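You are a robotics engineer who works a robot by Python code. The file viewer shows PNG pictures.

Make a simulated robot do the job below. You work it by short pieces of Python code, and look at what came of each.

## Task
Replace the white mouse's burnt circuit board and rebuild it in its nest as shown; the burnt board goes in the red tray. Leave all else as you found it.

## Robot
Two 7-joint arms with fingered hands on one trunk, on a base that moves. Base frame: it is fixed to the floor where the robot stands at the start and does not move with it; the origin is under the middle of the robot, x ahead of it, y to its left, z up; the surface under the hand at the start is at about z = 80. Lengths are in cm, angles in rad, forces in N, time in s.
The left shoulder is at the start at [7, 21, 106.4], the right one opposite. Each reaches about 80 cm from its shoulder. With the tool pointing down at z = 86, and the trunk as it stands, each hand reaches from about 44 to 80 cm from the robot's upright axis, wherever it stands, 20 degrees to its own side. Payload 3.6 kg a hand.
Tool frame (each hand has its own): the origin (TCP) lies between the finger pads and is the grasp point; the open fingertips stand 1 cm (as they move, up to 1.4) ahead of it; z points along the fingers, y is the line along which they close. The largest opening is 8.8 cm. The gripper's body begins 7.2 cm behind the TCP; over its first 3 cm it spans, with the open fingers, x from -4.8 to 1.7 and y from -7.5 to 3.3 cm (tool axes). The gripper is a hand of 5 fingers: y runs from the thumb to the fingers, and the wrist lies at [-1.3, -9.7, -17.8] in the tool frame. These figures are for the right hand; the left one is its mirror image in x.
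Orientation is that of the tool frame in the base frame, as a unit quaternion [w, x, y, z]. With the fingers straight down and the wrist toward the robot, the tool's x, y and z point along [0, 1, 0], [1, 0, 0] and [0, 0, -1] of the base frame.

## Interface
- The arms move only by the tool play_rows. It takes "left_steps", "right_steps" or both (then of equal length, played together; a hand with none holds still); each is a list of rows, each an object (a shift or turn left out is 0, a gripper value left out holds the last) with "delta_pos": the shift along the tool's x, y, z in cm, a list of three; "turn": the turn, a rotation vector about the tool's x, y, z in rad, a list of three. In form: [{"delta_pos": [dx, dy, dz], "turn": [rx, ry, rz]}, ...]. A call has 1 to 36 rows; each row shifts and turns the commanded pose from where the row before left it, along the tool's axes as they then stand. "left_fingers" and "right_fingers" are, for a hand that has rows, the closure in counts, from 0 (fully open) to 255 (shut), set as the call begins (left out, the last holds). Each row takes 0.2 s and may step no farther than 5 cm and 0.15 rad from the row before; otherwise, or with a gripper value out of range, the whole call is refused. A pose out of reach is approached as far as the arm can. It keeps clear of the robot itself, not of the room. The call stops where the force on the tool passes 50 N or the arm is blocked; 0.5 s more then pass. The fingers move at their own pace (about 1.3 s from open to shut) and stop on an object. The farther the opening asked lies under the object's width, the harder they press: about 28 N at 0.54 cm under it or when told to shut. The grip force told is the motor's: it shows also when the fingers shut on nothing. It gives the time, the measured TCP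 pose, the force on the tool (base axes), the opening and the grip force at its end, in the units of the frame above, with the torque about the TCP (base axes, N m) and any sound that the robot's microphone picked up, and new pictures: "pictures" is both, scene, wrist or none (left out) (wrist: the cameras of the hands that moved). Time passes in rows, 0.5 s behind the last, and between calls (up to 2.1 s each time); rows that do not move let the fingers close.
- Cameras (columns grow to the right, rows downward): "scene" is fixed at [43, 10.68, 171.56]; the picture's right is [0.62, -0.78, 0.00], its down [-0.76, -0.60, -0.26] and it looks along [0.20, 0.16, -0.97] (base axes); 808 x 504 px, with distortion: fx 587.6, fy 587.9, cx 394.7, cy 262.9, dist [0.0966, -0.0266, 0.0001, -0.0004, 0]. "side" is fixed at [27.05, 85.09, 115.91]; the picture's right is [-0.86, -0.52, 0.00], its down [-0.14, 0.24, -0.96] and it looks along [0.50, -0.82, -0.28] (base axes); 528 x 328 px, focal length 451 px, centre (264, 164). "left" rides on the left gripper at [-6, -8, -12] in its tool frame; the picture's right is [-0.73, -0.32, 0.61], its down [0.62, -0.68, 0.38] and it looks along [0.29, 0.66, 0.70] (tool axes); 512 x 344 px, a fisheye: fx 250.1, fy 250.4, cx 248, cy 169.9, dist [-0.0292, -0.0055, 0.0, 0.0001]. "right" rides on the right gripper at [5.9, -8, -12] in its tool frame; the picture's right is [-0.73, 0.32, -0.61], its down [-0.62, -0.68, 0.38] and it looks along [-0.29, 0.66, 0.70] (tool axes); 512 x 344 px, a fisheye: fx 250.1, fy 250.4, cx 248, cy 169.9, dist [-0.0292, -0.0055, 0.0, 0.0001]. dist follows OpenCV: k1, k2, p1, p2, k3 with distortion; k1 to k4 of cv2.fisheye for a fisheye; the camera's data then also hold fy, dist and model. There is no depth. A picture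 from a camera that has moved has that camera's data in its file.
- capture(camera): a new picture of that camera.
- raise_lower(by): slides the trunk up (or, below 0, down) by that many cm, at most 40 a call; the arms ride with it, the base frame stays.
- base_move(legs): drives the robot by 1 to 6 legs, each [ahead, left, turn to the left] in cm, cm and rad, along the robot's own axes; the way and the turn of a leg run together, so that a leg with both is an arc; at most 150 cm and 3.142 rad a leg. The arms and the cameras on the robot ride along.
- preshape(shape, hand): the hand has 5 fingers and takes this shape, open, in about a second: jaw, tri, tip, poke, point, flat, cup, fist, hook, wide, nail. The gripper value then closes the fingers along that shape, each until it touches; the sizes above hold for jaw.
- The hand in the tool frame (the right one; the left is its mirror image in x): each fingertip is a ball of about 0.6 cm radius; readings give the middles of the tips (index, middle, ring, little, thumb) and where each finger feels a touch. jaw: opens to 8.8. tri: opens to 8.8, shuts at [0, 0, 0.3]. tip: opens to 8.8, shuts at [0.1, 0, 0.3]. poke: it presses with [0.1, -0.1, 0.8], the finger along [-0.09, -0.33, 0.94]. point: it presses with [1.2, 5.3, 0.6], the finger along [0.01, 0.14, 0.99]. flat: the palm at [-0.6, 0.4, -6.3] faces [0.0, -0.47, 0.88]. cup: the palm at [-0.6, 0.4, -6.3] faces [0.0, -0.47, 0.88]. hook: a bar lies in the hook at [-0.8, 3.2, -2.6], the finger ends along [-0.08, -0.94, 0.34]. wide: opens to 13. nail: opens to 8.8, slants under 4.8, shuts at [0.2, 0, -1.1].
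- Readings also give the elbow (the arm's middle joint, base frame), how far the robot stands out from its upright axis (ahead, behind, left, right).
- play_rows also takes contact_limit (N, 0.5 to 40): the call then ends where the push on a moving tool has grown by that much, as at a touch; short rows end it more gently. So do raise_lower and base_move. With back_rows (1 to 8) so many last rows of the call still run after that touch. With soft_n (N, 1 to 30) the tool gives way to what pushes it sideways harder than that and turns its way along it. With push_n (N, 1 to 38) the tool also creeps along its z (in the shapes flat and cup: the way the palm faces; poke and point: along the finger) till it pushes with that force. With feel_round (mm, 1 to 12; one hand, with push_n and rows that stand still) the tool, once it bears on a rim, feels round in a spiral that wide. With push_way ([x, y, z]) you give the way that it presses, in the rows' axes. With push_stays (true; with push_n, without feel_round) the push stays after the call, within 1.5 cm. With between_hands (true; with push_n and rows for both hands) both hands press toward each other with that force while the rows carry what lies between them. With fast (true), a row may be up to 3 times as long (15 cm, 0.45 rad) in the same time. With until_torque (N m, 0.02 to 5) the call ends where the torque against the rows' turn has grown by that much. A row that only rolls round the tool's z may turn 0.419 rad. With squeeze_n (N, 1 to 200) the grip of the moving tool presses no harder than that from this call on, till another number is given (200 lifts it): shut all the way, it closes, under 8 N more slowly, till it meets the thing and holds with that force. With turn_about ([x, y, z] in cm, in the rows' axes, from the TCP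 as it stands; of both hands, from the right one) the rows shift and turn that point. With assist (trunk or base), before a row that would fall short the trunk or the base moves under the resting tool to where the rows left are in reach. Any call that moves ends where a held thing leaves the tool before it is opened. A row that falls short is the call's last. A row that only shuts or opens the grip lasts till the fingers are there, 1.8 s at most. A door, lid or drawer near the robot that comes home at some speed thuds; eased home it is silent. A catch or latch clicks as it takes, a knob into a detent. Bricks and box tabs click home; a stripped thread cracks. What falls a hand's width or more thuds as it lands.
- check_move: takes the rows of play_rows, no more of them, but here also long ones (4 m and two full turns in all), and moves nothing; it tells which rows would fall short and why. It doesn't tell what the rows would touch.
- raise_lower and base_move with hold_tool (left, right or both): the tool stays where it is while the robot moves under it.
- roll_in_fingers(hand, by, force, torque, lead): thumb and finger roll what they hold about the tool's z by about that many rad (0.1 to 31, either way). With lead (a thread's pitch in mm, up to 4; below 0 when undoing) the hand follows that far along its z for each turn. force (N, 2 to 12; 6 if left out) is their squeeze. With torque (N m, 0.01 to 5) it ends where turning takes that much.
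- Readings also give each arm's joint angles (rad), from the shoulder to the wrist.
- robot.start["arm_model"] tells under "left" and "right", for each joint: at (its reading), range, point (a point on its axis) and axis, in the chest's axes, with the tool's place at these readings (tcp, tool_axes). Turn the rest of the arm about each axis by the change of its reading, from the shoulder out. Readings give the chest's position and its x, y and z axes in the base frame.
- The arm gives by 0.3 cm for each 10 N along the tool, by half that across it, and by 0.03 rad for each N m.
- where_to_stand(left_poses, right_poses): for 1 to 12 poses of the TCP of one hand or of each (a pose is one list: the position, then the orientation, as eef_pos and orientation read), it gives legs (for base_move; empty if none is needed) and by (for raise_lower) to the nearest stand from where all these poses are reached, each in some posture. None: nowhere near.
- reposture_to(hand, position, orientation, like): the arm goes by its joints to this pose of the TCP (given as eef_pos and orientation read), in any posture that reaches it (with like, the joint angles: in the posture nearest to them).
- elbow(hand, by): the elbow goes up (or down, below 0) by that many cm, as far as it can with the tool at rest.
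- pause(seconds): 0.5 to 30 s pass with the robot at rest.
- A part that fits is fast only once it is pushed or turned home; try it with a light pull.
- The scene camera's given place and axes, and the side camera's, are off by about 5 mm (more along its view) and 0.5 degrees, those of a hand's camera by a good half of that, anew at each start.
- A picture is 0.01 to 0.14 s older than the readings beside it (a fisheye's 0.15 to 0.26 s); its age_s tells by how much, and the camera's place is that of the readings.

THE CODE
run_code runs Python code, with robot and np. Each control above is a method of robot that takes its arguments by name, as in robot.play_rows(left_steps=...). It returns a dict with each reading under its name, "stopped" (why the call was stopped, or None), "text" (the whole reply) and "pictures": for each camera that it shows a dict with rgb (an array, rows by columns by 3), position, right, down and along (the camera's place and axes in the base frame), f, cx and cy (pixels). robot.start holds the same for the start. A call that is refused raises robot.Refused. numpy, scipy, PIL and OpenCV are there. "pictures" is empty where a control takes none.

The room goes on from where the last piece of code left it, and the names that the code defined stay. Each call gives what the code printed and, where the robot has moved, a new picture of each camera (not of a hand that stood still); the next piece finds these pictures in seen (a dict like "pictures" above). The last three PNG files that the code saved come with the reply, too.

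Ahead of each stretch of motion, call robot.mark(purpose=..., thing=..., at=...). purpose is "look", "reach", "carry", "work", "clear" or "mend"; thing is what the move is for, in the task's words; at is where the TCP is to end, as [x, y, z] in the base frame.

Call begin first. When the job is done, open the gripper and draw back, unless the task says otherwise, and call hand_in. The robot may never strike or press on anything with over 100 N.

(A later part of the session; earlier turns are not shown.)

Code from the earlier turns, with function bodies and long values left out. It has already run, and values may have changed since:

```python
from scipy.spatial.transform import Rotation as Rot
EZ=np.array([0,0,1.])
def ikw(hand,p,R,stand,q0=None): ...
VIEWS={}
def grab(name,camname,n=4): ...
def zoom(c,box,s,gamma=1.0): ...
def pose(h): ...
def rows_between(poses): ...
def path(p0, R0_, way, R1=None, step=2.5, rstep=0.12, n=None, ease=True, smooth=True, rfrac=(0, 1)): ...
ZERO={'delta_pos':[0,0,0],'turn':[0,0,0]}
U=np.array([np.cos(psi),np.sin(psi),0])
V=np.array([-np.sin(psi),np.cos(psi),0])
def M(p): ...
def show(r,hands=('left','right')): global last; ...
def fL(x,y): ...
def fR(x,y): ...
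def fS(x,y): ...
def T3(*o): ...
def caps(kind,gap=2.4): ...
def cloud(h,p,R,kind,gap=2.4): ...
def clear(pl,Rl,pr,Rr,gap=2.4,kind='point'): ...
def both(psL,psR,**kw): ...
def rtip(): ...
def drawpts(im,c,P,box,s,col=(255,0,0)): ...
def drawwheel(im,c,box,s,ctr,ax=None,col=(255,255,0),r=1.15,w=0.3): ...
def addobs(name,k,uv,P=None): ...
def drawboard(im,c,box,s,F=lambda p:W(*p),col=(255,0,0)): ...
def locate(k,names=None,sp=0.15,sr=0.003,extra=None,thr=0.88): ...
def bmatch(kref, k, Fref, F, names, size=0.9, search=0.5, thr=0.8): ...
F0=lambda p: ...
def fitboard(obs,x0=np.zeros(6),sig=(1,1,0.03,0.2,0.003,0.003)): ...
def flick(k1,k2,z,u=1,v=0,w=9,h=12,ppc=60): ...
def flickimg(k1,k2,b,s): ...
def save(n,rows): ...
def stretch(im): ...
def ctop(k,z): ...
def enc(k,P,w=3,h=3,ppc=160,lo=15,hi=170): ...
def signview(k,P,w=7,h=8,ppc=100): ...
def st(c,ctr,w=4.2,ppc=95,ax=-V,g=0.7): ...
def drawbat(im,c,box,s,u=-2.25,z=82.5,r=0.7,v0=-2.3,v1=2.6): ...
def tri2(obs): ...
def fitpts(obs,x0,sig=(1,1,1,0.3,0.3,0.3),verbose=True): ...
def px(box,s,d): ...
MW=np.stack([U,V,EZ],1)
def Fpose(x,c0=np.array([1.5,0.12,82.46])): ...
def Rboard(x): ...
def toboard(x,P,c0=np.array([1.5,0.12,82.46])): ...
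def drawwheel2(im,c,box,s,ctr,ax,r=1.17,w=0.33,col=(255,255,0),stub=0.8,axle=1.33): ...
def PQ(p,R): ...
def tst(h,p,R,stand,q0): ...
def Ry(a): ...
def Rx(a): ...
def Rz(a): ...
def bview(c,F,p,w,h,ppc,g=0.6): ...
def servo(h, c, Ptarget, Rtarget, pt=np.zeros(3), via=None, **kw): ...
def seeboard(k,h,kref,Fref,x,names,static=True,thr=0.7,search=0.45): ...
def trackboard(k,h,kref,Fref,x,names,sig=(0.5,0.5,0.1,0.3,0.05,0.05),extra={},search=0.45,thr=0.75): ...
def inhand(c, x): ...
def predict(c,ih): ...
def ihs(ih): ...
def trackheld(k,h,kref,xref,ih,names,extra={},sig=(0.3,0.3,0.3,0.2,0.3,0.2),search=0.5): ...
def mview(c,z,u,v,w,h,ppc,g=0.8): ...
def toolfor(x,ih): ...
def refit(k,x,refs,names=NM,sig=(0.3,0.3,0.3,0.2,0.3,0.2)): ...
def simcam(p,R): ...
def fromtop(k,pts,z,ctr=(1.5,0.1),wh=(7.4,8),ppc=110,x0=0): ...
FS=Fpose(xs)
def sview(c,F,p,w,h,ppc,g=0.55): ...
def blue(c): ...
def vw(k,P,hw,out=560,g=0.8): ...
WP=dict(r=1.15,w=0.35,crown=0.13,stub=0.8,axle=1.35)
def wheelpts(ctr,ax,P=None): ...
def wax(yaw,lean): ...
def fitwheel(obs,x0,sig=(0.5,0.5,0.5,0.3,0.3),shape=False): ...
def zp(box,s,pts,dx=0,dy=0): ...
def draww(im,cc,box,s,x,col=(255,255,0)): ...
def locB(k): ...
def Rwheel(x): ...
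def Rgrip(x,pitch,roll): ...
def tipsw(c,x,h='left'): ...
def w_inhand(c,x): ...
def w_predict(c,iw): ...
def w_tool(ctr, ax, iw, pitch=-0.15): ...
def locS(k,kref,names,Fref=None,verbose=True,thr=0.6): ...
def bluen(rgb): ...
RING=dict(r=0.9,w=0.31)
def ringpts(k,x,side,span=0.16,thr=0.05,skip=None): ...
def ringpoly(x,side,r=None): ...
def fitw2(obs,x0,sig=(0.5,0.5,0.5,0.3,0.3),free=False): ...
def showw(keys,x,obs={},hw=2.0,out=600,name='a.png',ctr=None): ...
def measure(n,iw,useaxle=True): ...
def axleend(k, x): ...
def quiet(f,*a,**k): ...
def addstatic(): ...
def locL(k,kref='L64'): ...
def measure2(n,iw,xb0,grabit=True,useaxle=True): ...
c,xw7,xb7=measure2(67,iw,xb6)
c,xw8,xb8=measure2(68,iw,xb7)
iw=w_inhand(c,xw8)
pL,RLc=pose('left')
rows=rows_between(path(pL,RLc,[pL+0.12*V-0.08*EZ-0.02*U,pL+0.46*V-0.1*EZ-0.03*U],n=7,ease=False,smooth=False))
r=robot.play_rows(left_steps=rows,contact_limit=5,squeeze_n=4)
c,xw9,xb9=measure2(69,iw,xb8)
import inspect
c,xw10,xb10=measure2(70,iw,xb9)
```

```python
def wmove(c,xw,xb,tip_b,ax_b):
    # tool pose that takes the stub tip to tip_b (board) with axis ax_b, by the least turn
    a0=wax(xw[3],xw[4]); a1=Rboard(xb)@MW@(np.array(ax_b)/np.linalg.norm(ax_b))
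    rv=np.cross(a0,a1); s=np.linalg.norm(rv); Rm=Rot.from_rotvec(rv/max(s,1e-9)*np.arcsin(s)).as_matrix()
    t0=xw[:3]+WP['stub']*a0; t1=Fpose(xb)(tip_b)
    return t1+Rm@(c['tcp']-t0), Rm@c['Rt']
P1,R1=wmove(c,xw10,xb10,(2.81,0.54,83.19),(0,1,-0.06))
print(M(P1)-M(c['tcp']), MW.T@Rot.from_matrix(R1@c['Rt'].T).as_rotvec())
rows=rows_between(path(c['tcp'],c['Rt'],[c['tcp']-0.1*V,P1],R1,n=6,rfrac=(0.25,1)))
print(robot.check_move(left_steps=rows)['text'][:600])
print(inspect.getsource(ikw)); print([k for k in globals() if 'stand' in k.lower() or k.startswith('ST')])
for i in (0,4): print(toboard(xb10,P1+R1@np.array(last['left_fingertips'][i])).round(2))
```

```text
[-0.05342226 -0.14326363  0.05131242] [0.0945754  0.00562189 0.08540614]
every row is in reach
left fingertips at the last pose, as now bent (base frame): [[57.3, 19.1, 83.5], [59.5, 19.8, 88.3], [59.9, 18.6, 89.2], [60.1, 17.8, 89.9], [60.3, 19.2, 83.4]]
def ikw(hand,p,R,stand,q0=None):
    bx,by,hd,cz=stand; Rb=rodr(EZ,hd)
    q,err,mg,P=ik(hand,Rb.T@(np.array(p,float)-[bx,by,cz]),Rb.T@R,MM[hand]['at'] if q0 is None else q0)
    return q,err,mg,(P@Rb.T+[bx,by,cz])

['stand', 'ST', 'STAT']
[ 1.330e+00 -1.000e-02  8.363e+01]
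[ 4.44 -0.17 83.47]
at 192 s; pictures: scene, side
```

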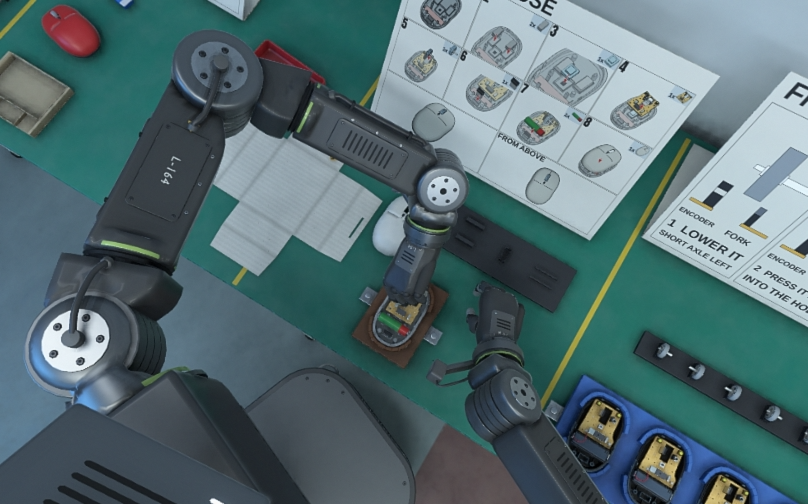

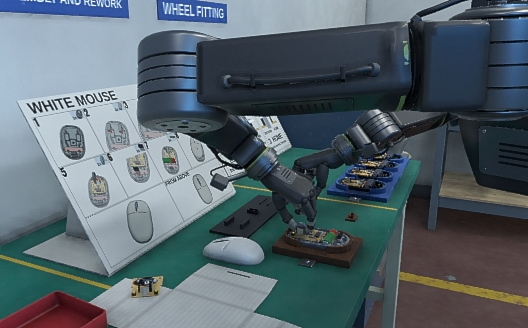

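```python
print(list(VIEWS.keys()))
s=grab('S70','scene',n=6)
ims=[zoom(s,(620,60,808,340),3.4)]
for k in list(VIEWS.keys()):
    if VIEWS[k].get('name')=='side' and len(ims)<2: ims.append(zoom(VIEWS[k],(200,100,330,200),8))
save('a.png',[ims])
save('b.png',[zoom(s,(360,0,730,250),4)])
```

```text
['S0', 'D0', 'R0', 'L0', 'L1', 'R1', 'S1', 'D1', 'L2', 'S2', 'L3', 'D3', 'L4', 'D4', 'R5', 'L5', 'S5', 'R6', 'L6', 'R7', 'L7', 'R8', 'L8', 'R9', 'L9', 'Lcov', 'R10', 'L10', 'R11', 'L11', 'D11', 'S12', 'R12', 'L12', 'D12', 'L13', 'R13', 'L14', 'L15', 'R15', 'D15', 'S15', 'L16', 'R16', 'S16', 'D16', 'L17', 'D17', 'R17', 'L18', 'D18', 'R18', 'Lwh', 'Dwh', 'L19', 'D19', 'L20', 'D20', 'L21', 'L22', 'D22', 'L23', 'D23', 'L24', 'D24', 'L25', 'L26', 'D26', 'L27', 'D27', 'L28', 'D28', 'L29', 'D29', 'L30', 'L31', 'L32', 'L33', 'D33', 'L34', 'R34', 'D34', 'S34', 'L35', 'D35', 'L35b', 'L36', 'D36', 'L37', 'D37', 'L38', 'D38', 'L39', 'D39', 'L40', 'D40', 'R40', 'S40', 'L41', 'R41', 'D41', 'S41', 'R42', 'L42', 'D42', 'S42', 'R43', 'D43', 'R44', 'S44', 'R45', 'R46', 'R47', 'S47', 'R48', 'D48', 'S48', 'R49', 'R50', 'R51', 'R52', 'R53', 'R54', 'R55', 'R56', 'R57', 'S57', 'L58', 'D58', 'S58', 'L59', 'R59', 'L60', 'D60', 'L61', 'D61', 'L62', 'D62', 'S62', 'L63', 'D63', 'R63', 'L64', 'R64', 'D64', 'L65', 'R65', 'D65', 'L66', 'R66', 'D66', 'L67', 'R67', 'D67', 'L68', 'R68', 'D68', 'L69', 'R69', 'D69', 'L70', 'R70', 'D70']
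at 192 s; pictures: a.png, b.png
```

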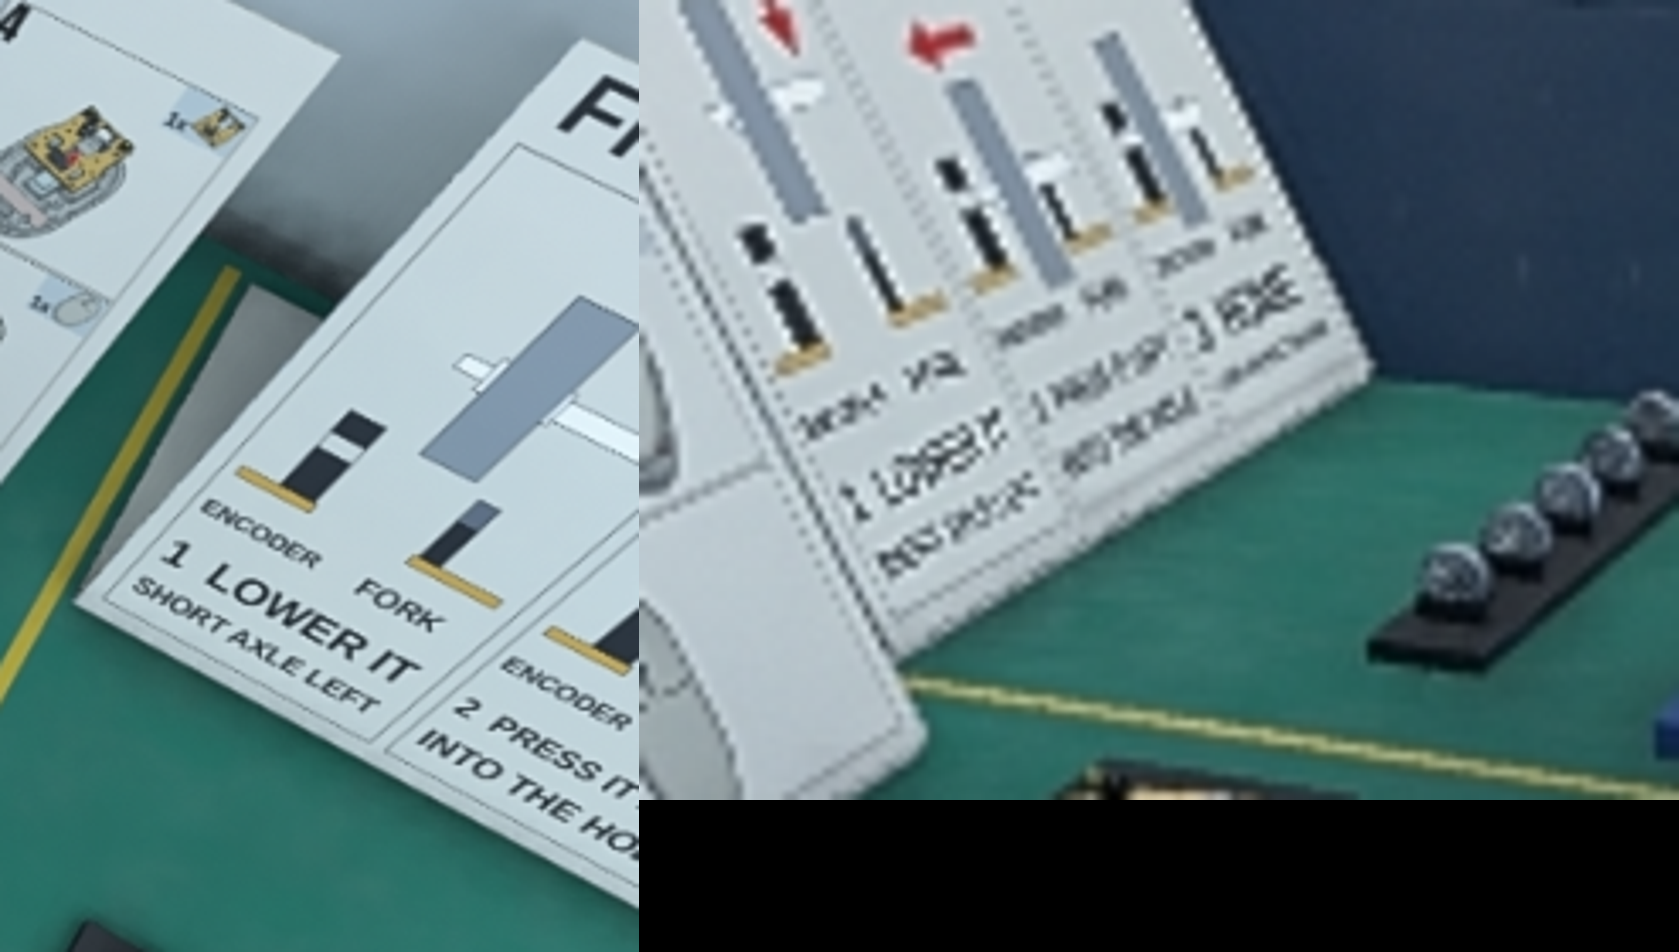

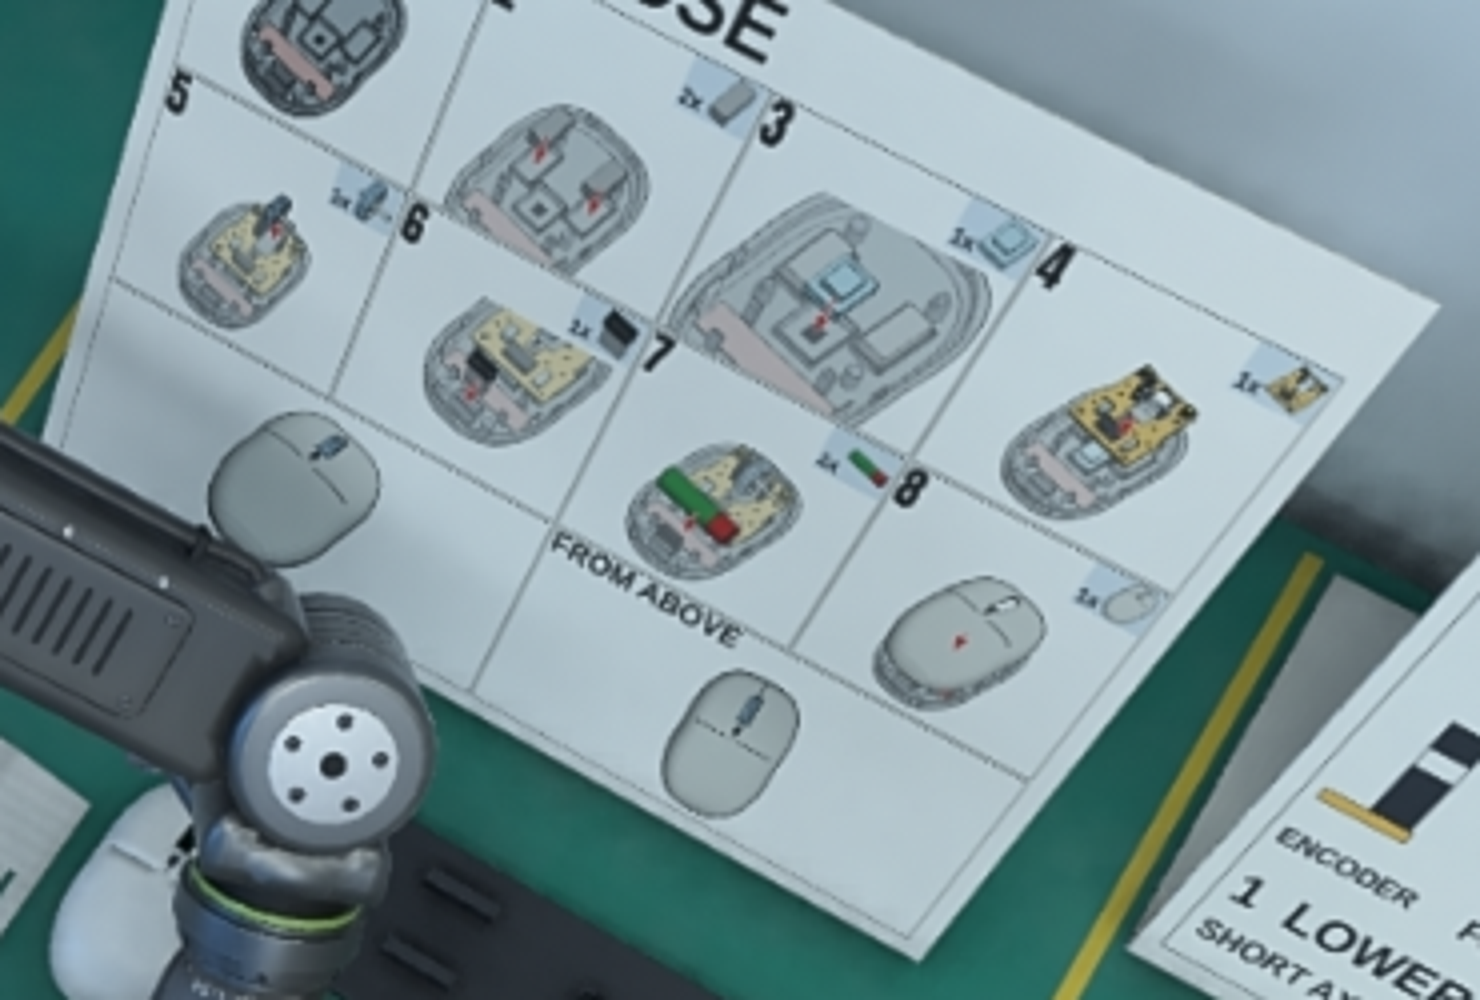

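```python
iw=w_inhand(c,xw10)
robot.mark(purpose='work',thing='scroll wheel',at=[float(a) for a in P1])
r=robot.play_rows(left_steps=rows); show(r,('left',))
c,xw11,xb11=measure2(71,iw,xb10)
print('tcp err',(M(c['tcp'])-M(P1)).round(2),'rot err',(MW.T@Rot.from_matrix(c['Rt']@R1.T).as_rotvec()).round(3))
```

```text
t 193.3 stopped: None
  left [58.81, 19.29, 83.72] M [ 2.8   0.14 83.72] [0.123, 0.731, -0.668, 0.057] F [0.5, 0.7, 3.5] T [0.01, 0.02, -0.02] gap 1.77 grip 4.4 q [1.532, 0.7, -1.937, 1.719, 2.309, -1.264, -2.168]
  | left_touch: [[-0.09, 1.18, 0.54], -, -, -, [-0.02, -1.22, 0.27]]
L71 16 med 0.20 corr [-0.005  0.028 -0.018  0.     0.    -0.003] sd [0.01 0.01 0.01] tcp M [ 2.79  0.16 83.7 ]
  static 6 [0.1, 1.9, 0.1, 0.9, 0.3, 0.1]
R71 17 med 0.08 corr [ 0.048  0.088 -0.133 -0.001  0.001 -0.003] sd [0.01 0.01 0.03] tcp M [ 6.32 -8.5  85.26]
board [-0.028  0.066 -0.016  0.009 -0.004  0.006] sd [0.011 0.011 0.013 0.003 0.008 0.005] res 0.46 {'L71': ['pRL', 'RL', 'sL', 'bL'], 'R71': ['bR', 'RL', 'RR', 'sR', 'pFR', 'pRL']}
wheel in board [ 2.8  -0.13 83.19] axis [ 0.026  0.993 -0.115] stub tip [ 2.82  0.64 83.1 ] axle at fork [ 2.79 -0.68 83.26]
  tip [ 1.43  0.11 83.61]
  tip [ 4.48e+00 -7.00e-02  8.33e+01]
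tcp err [-0.04  0.05 -0.04] rot err [-0.004  0.003 -0.011]
at 193 s; pictures: scene, left, side, b.png, a.png
```

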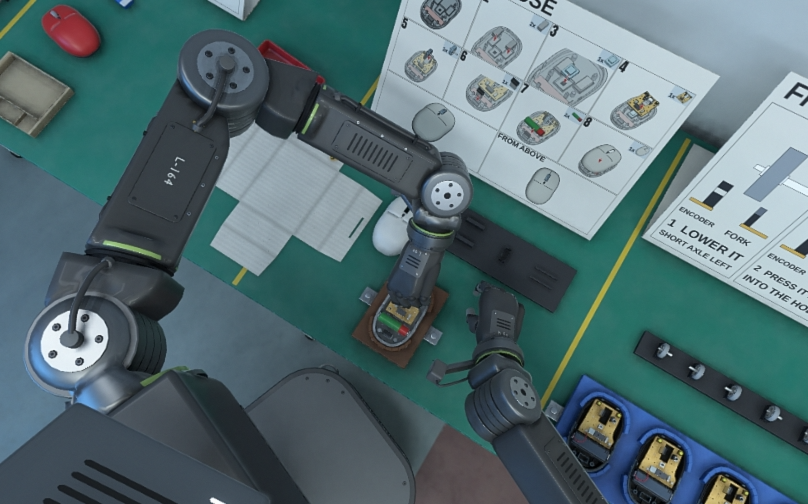

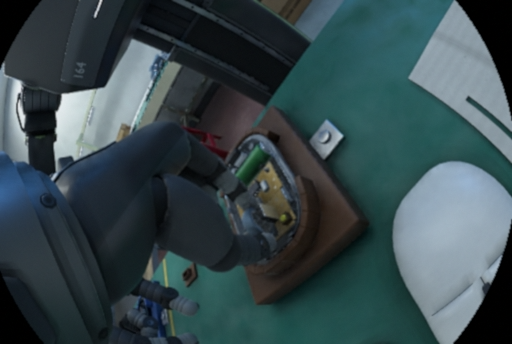

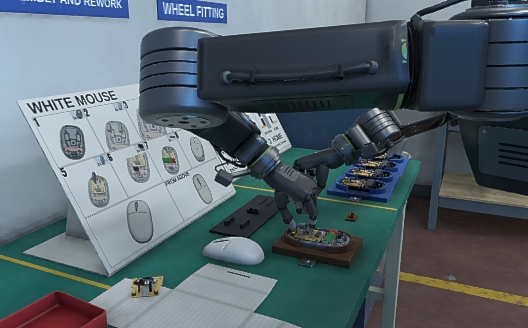

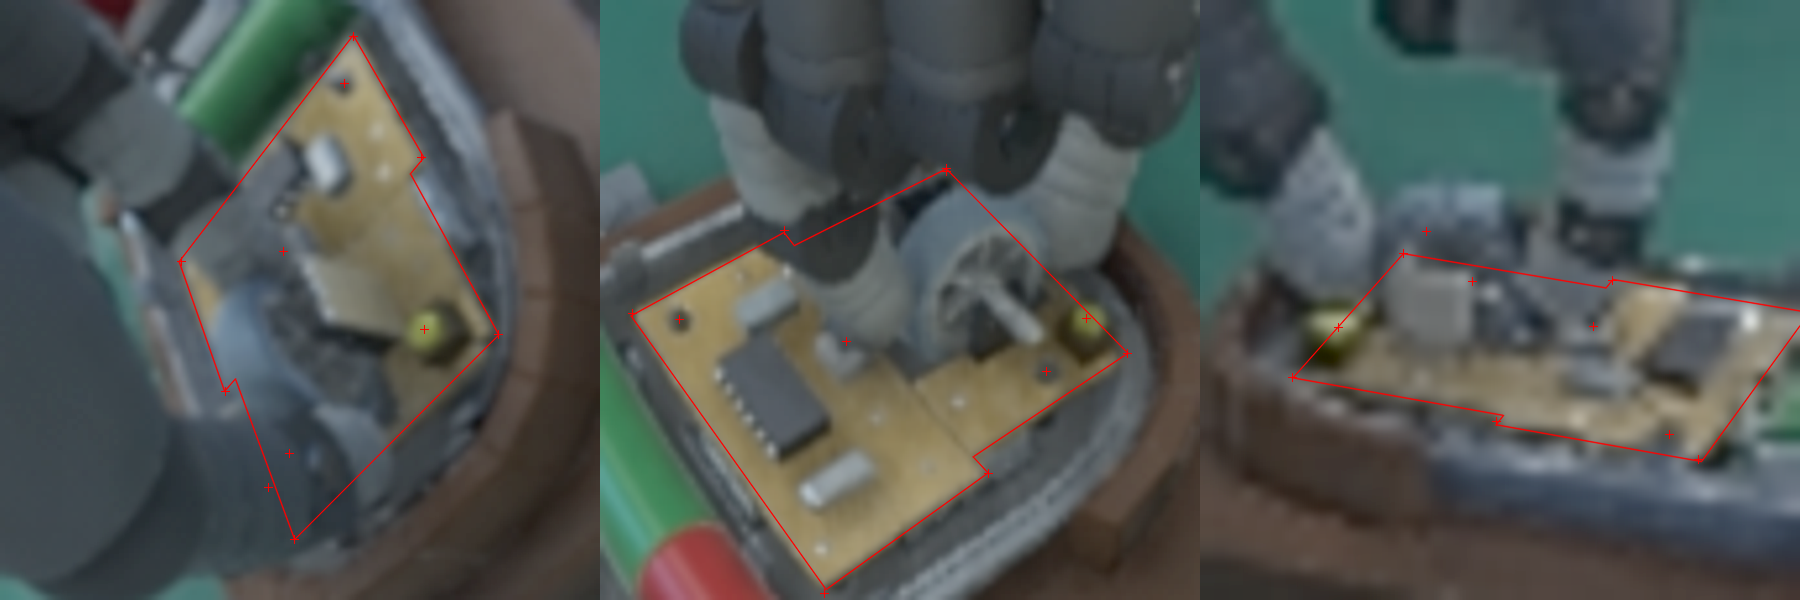

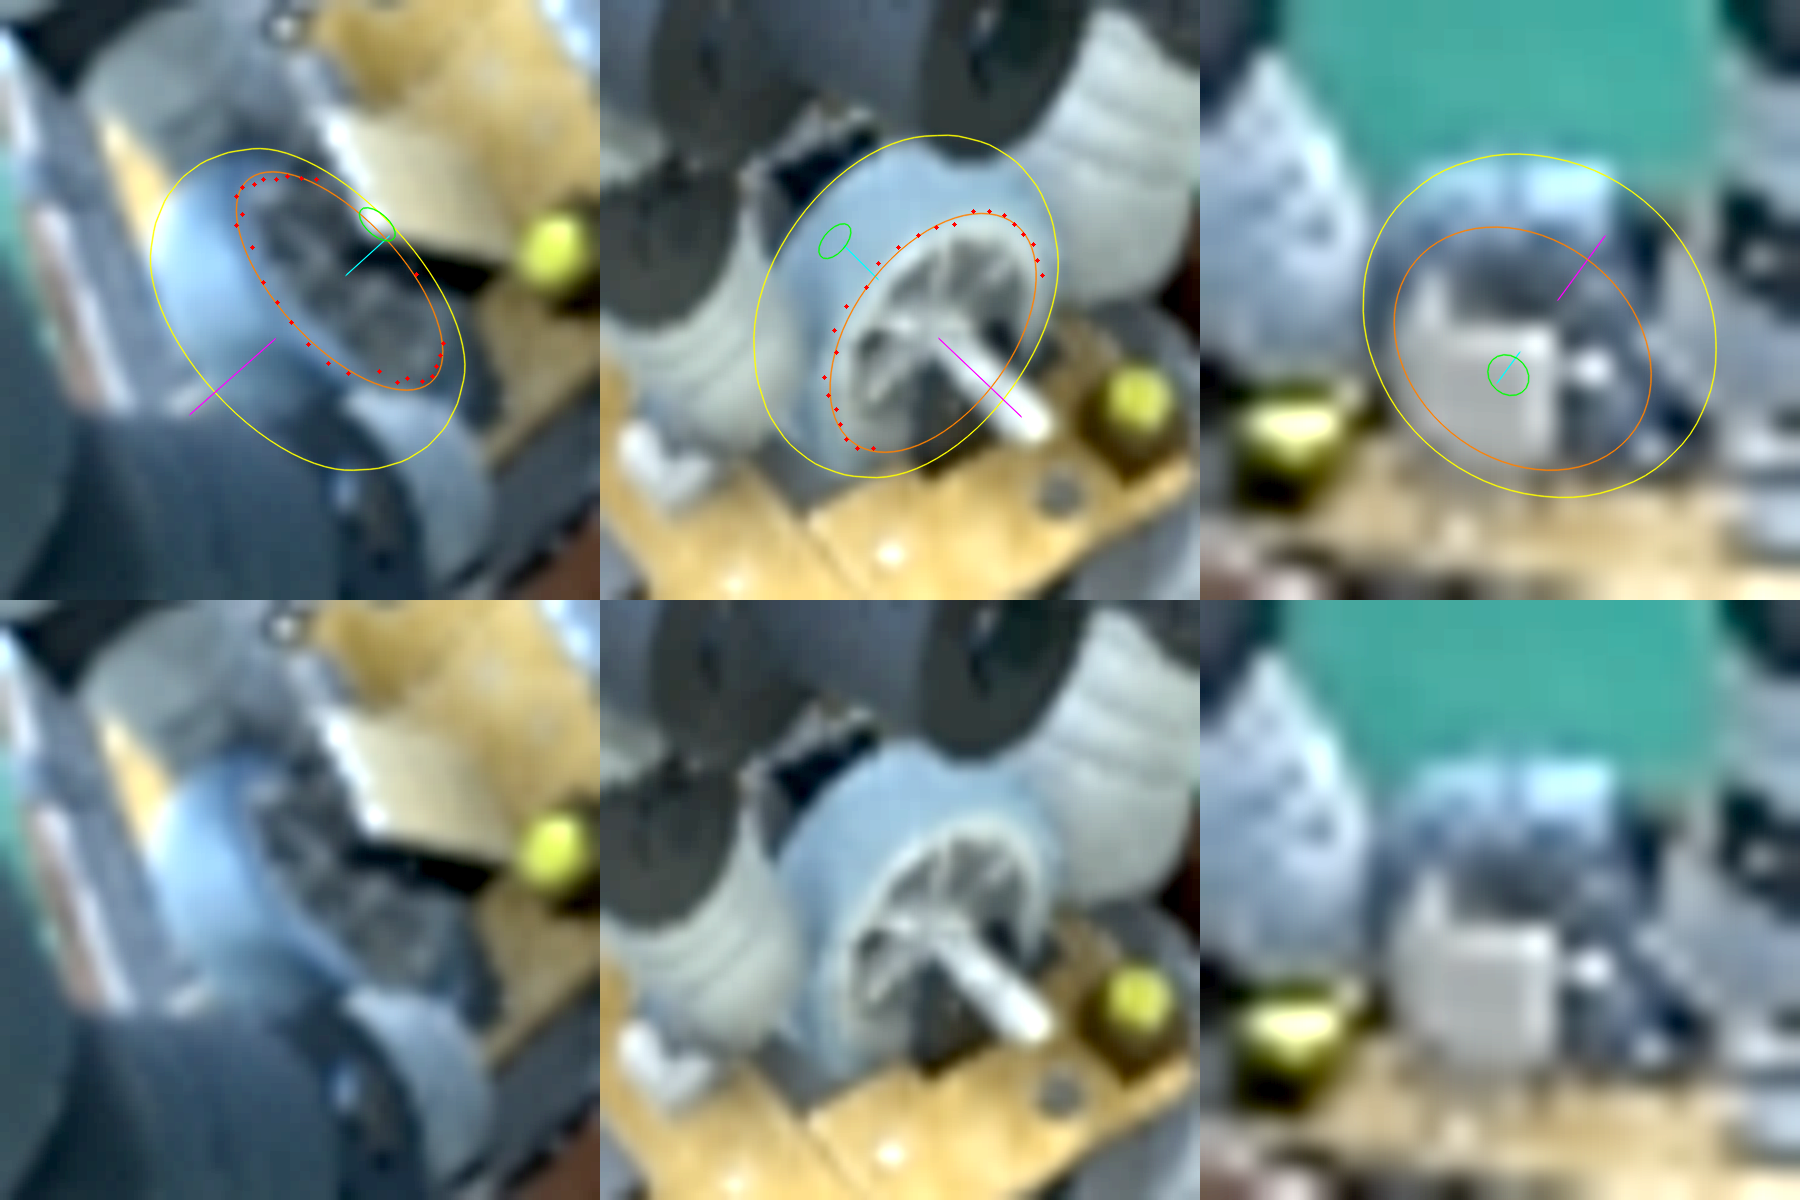

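```python
def touches(c,xb):
    for i in (0,4):
        t=last['left_touch'][i]
        print(i,'tip',last['left_fingertips'][i],'touch',None if t is None else toboard(xb,c['tcp']+c['Rt']@np.array(t)).round(2))
touches(c,xb11)
print(WP,RING)
ims=[]
for k in ('R15','R16','R63','R71'):
    cc,box,s_,im=vw(k,FS((2.8,-0.5,83.1)),1.8,450,0.7); 
    print(k,M(cc['position']).round(1)); ims.append(im)
save('a.png',[ims])
```

```text
0 tip [-0.02, 1.37, 0.26] touch [ 1.59  0.1  83.3 ]
4 tip [0.0, -1.7, 0.27] touch [ 4.000e+00 -3.000e-02  8.334e+01]
{'r': 1.19, 'w': 0.325, 'crown': 0.12, 'stub': 0.77, 'axle': 1.24} {'r': np.float64(0.8848936153271976), 'w': 0.31}
R15 [-13.8 -14.5  91.2]
R16 [-12.5 -11.3  92.8]
R63 [-4.9 -8.6 95.3]
R71 [-4.9 -8.6 95.3]
at 193 s; pictures: a.png
```

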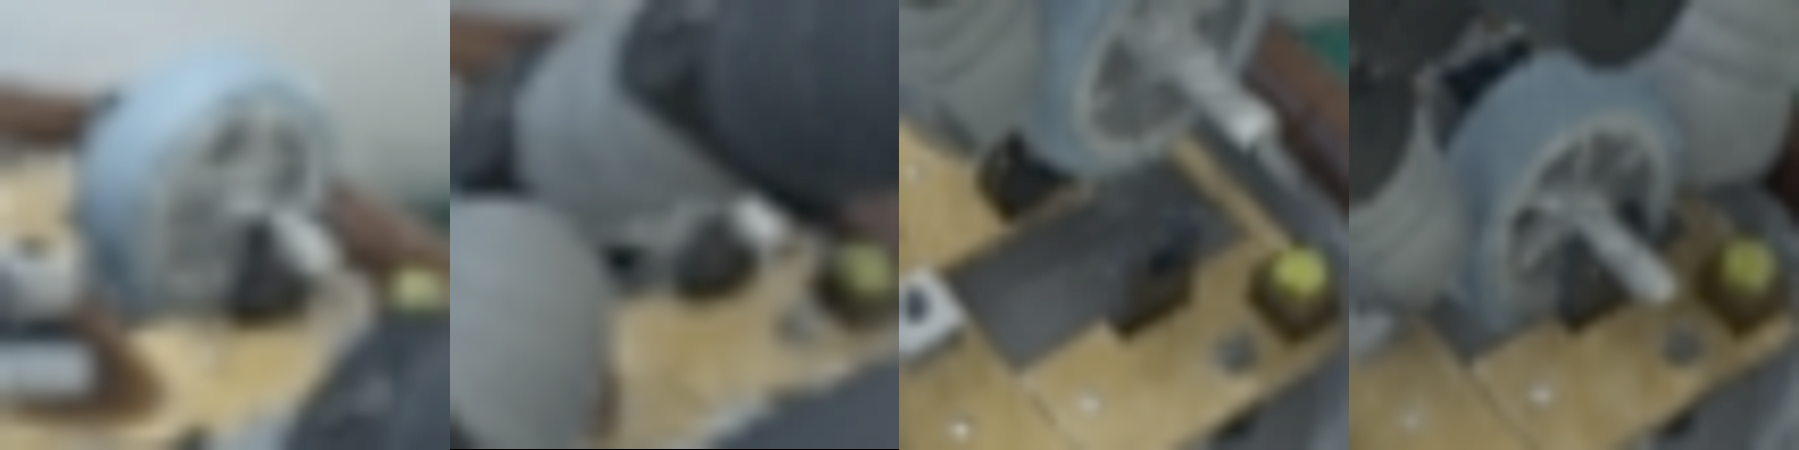

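```python
iw=w_inhand(c,xw11)
Rt=c['Rt']
def drow(d,Rt): return {'delta_pos':[float(a) for a in Rt.T@d],'turn':[0,0,0]}
robot.mark(purpose='work',thing='scroll wheel',at=[float(a) for a in c['tcp']+0.1*EZ])
r=robot.play_rows(left_steps=[drow(0.09*EZ,Rt)]*2+[ZERO]*3); show(r,('left',))
c,xw12,xb12=measure2(72,iw,xb11); touches(c,xb12)
```

```text
t 194.3 stopped: None
  left [58.65, 19.27, 83.94] M [ 2.64  0.14 83.94] [0.122, 0.732, -0.667, 0.059] F [-1.6, -0.1, 0.4] T [0.0, 0.02, -0.03] gap 1.75 grip 3.7 q [1.534, 0.702, -1.934, 1.724, 2.307, -1.26, -2.162]
  | left_mean force: [-0.37, 0.22, -0.16]
  | left_touch: [[0.02, 0.98, 0.32], -, -, -, [-0.08, -1.12, 0.28]]
  | right_mean force: [0.12, -0.01, -0.14]
L72 14 med 0.11 corr [ 0.163 -0.004 -0.095  0.002 -0.001  0.001] sd [0.01 0.01 0.01] tcp M [ 2.8   0.11 83.84]
  static 5 [0.1, 0.0, 0.1, 0.2, 0.1]
R72 17 med 0.07 corr [ 0.032  0.093 -0.115 -0.001  0.001 -0.003] sd [0.01 0.01 0.03] tcp M [ 6.31 -8.5  85.28]
board [-0.026  0.061 -0.006  0.005 -0.008  0.006] sd [0.011 0.01  0.012 0.003 0.008 0.005] res 0.99 {'L72': ['pRL', 'RL', 'sL', 'FL', 'bL'], 'R72': ['bR', 'RL', 'RR', 'sR', 'pFR', 'pRL']}
wheel in board [ 2.79 -0.12 83.28] axis [-0.012  1.     0.021] stub tip [ 2.78  0.65 83.29] axle at fork [ 2.8  -0.68 83.26]
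  tip [1.430e+00 5.000e-02 8.373e+01]
  tip [ 4.48 -0.1  83.44]
0 tip [-0.02, 1.37, 0.26] touch [ 1.810e+00 -2.000e-02  8.365e+01]
4 tip [0.0, -1.7, 0.27] touch [ 3.9  -0.   83.46]
at 194 s; pictures: scene, side, b.png, a.png
```

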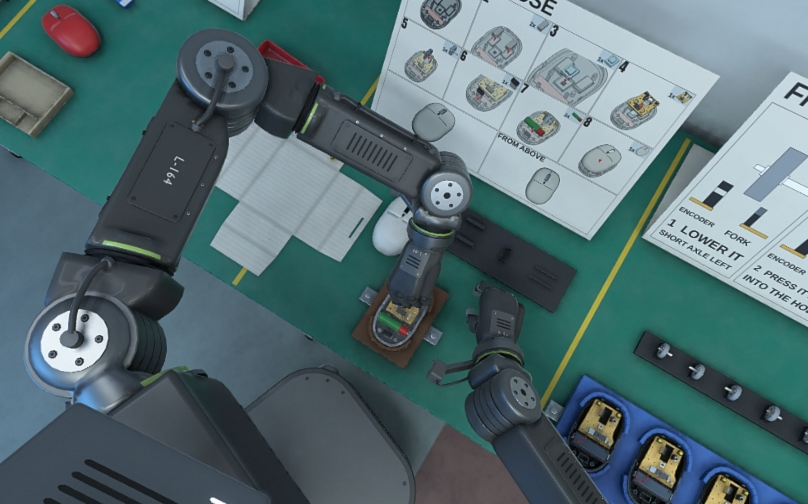

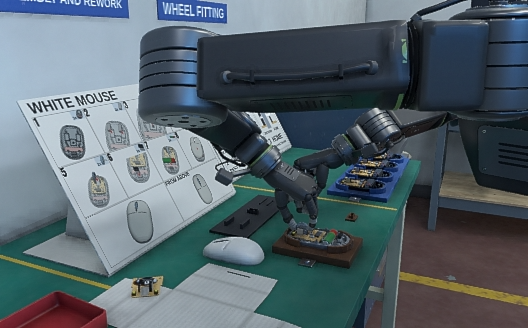

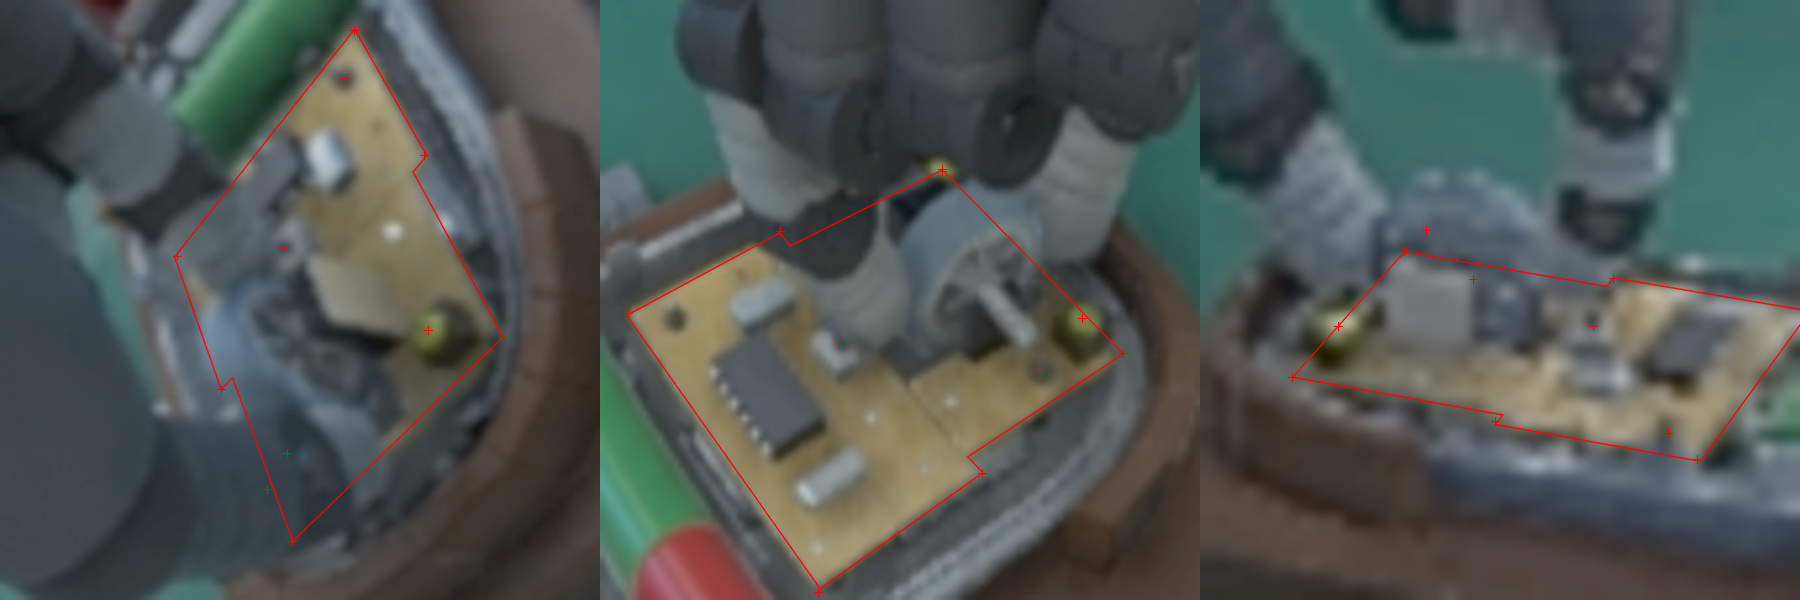

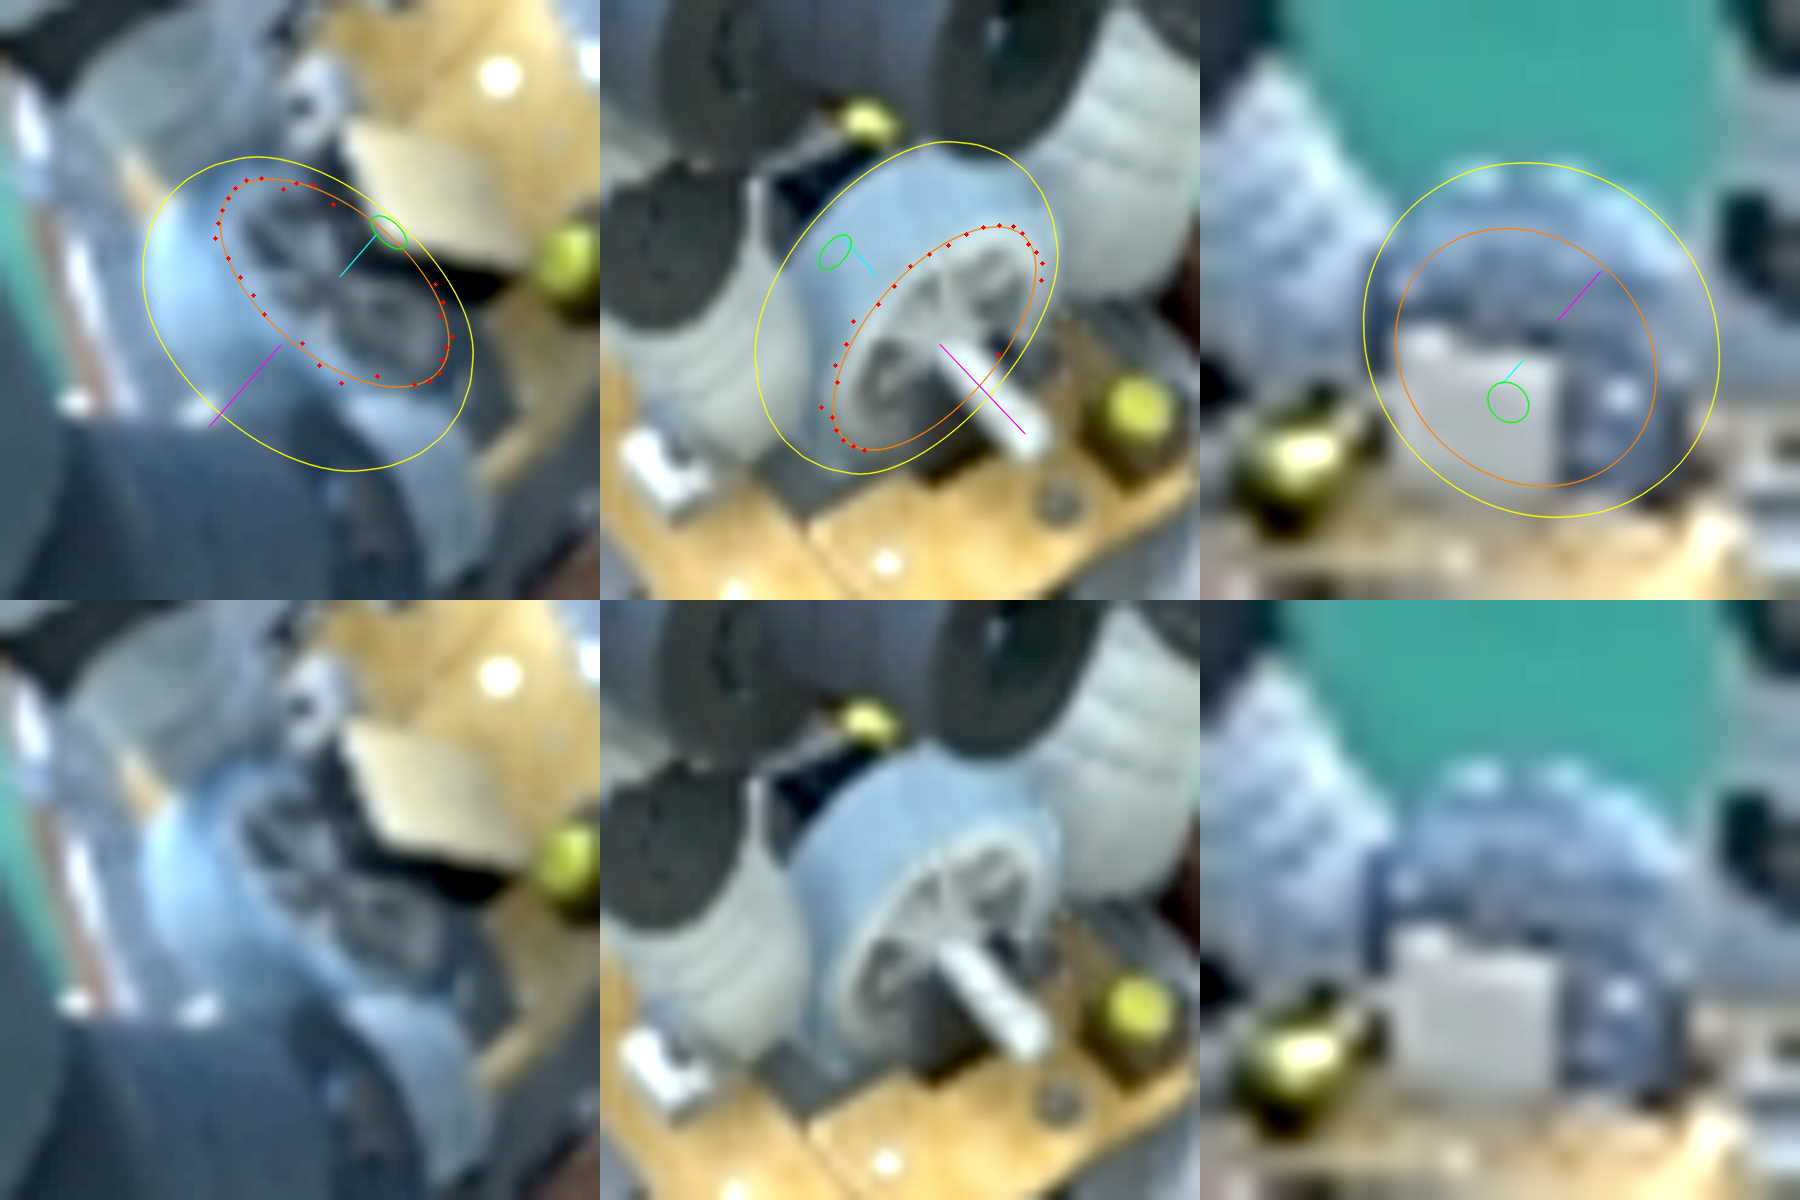

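```python
iw=w_inhand(c,xw12); Rt=c['Rt']
robot.mark(purpose='work',thing='scroll wheel',at=[float(a) for a in c['tcp']+0.35*V])
r=robot.play_rows(left_steps=[drow(0.06*V-0.02*EZ,Rt)]*2+[drow(0.06*V,Rt)]*4+[ZERO]*2,contact_limit=6); show(r,('left',))
c,xw13,xb13=measure2(73,iw,xb12); touches(c,xb13)
```

```text
t 196.1 stopped: None
  left [58.82, 19.73, 83.95] M [ 2.86  0.57 83.95] [0.122, 0.732, -0.667, 0.059] F [-0.8, -2.3, 0.8] T [-0.02, -0.01, 0.0] gap 1.72 grip 3.7 q [1.534, 0.712, -1.934, 1.728, 2.304, -1.264, -2.166]
  | left_mean force: [-0.78, -2.07, 0.75]
  | left_touch: [[0.05, 1.06, 0.38], -, -, -, [-0.04, -1.21, 0.28]]
  | right_mean force: [0.04, -0.74, -0.07]
L73 16 med 0.28 corr [ 0.02  -0.176 -0.071  0.002  0.003 -0.003] sd [0.01 0.01 0.01] tcp M [ 2.86  0.39 83.88]
  static 6 [0.2, 0.7, 0.0, 0.9, 0.2, 0.3]
R73 17 med 0.08 corr [ 0.026  0.101 -0.117 -0.001  0.001 -0.003] sd [0.01 0.01 0.03] tcp M [ 6.29 -8.52 85.28]
board [-0.031  0.068  0.05  -0.001 -0.007  0.013] sd [0.011 0.01  0.012 0.003 0.008 0.005] res 1.61 {'L73': ['pRL', 'RL', 'sL', 'FL', 'bL'], 'R73': ['bR', 'RL', 'RR', 'sR', 'pFR', 'pRL']}
wheel in board [2.780e+00 6.000e-02 8.327e+01] axis [-0.019  0.998 -0.063] stub tip [ 2.76  0.83 83.22] axle at fork [ 2.79 -0.5  83.3 ]
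  tip [ 1.3   0.31 83.69]
  tip [ 4.39  0.22 83.5 ]
0 tip [0.0, 1.55, 0.31] touch [ 1.78  0.22 83.59]
4 tip [-0.02, -1.55, 0.21] touch [ 4.05  0.24 83.46]
at 196 s; pictures: scene, left, side, b.png, a.png
```

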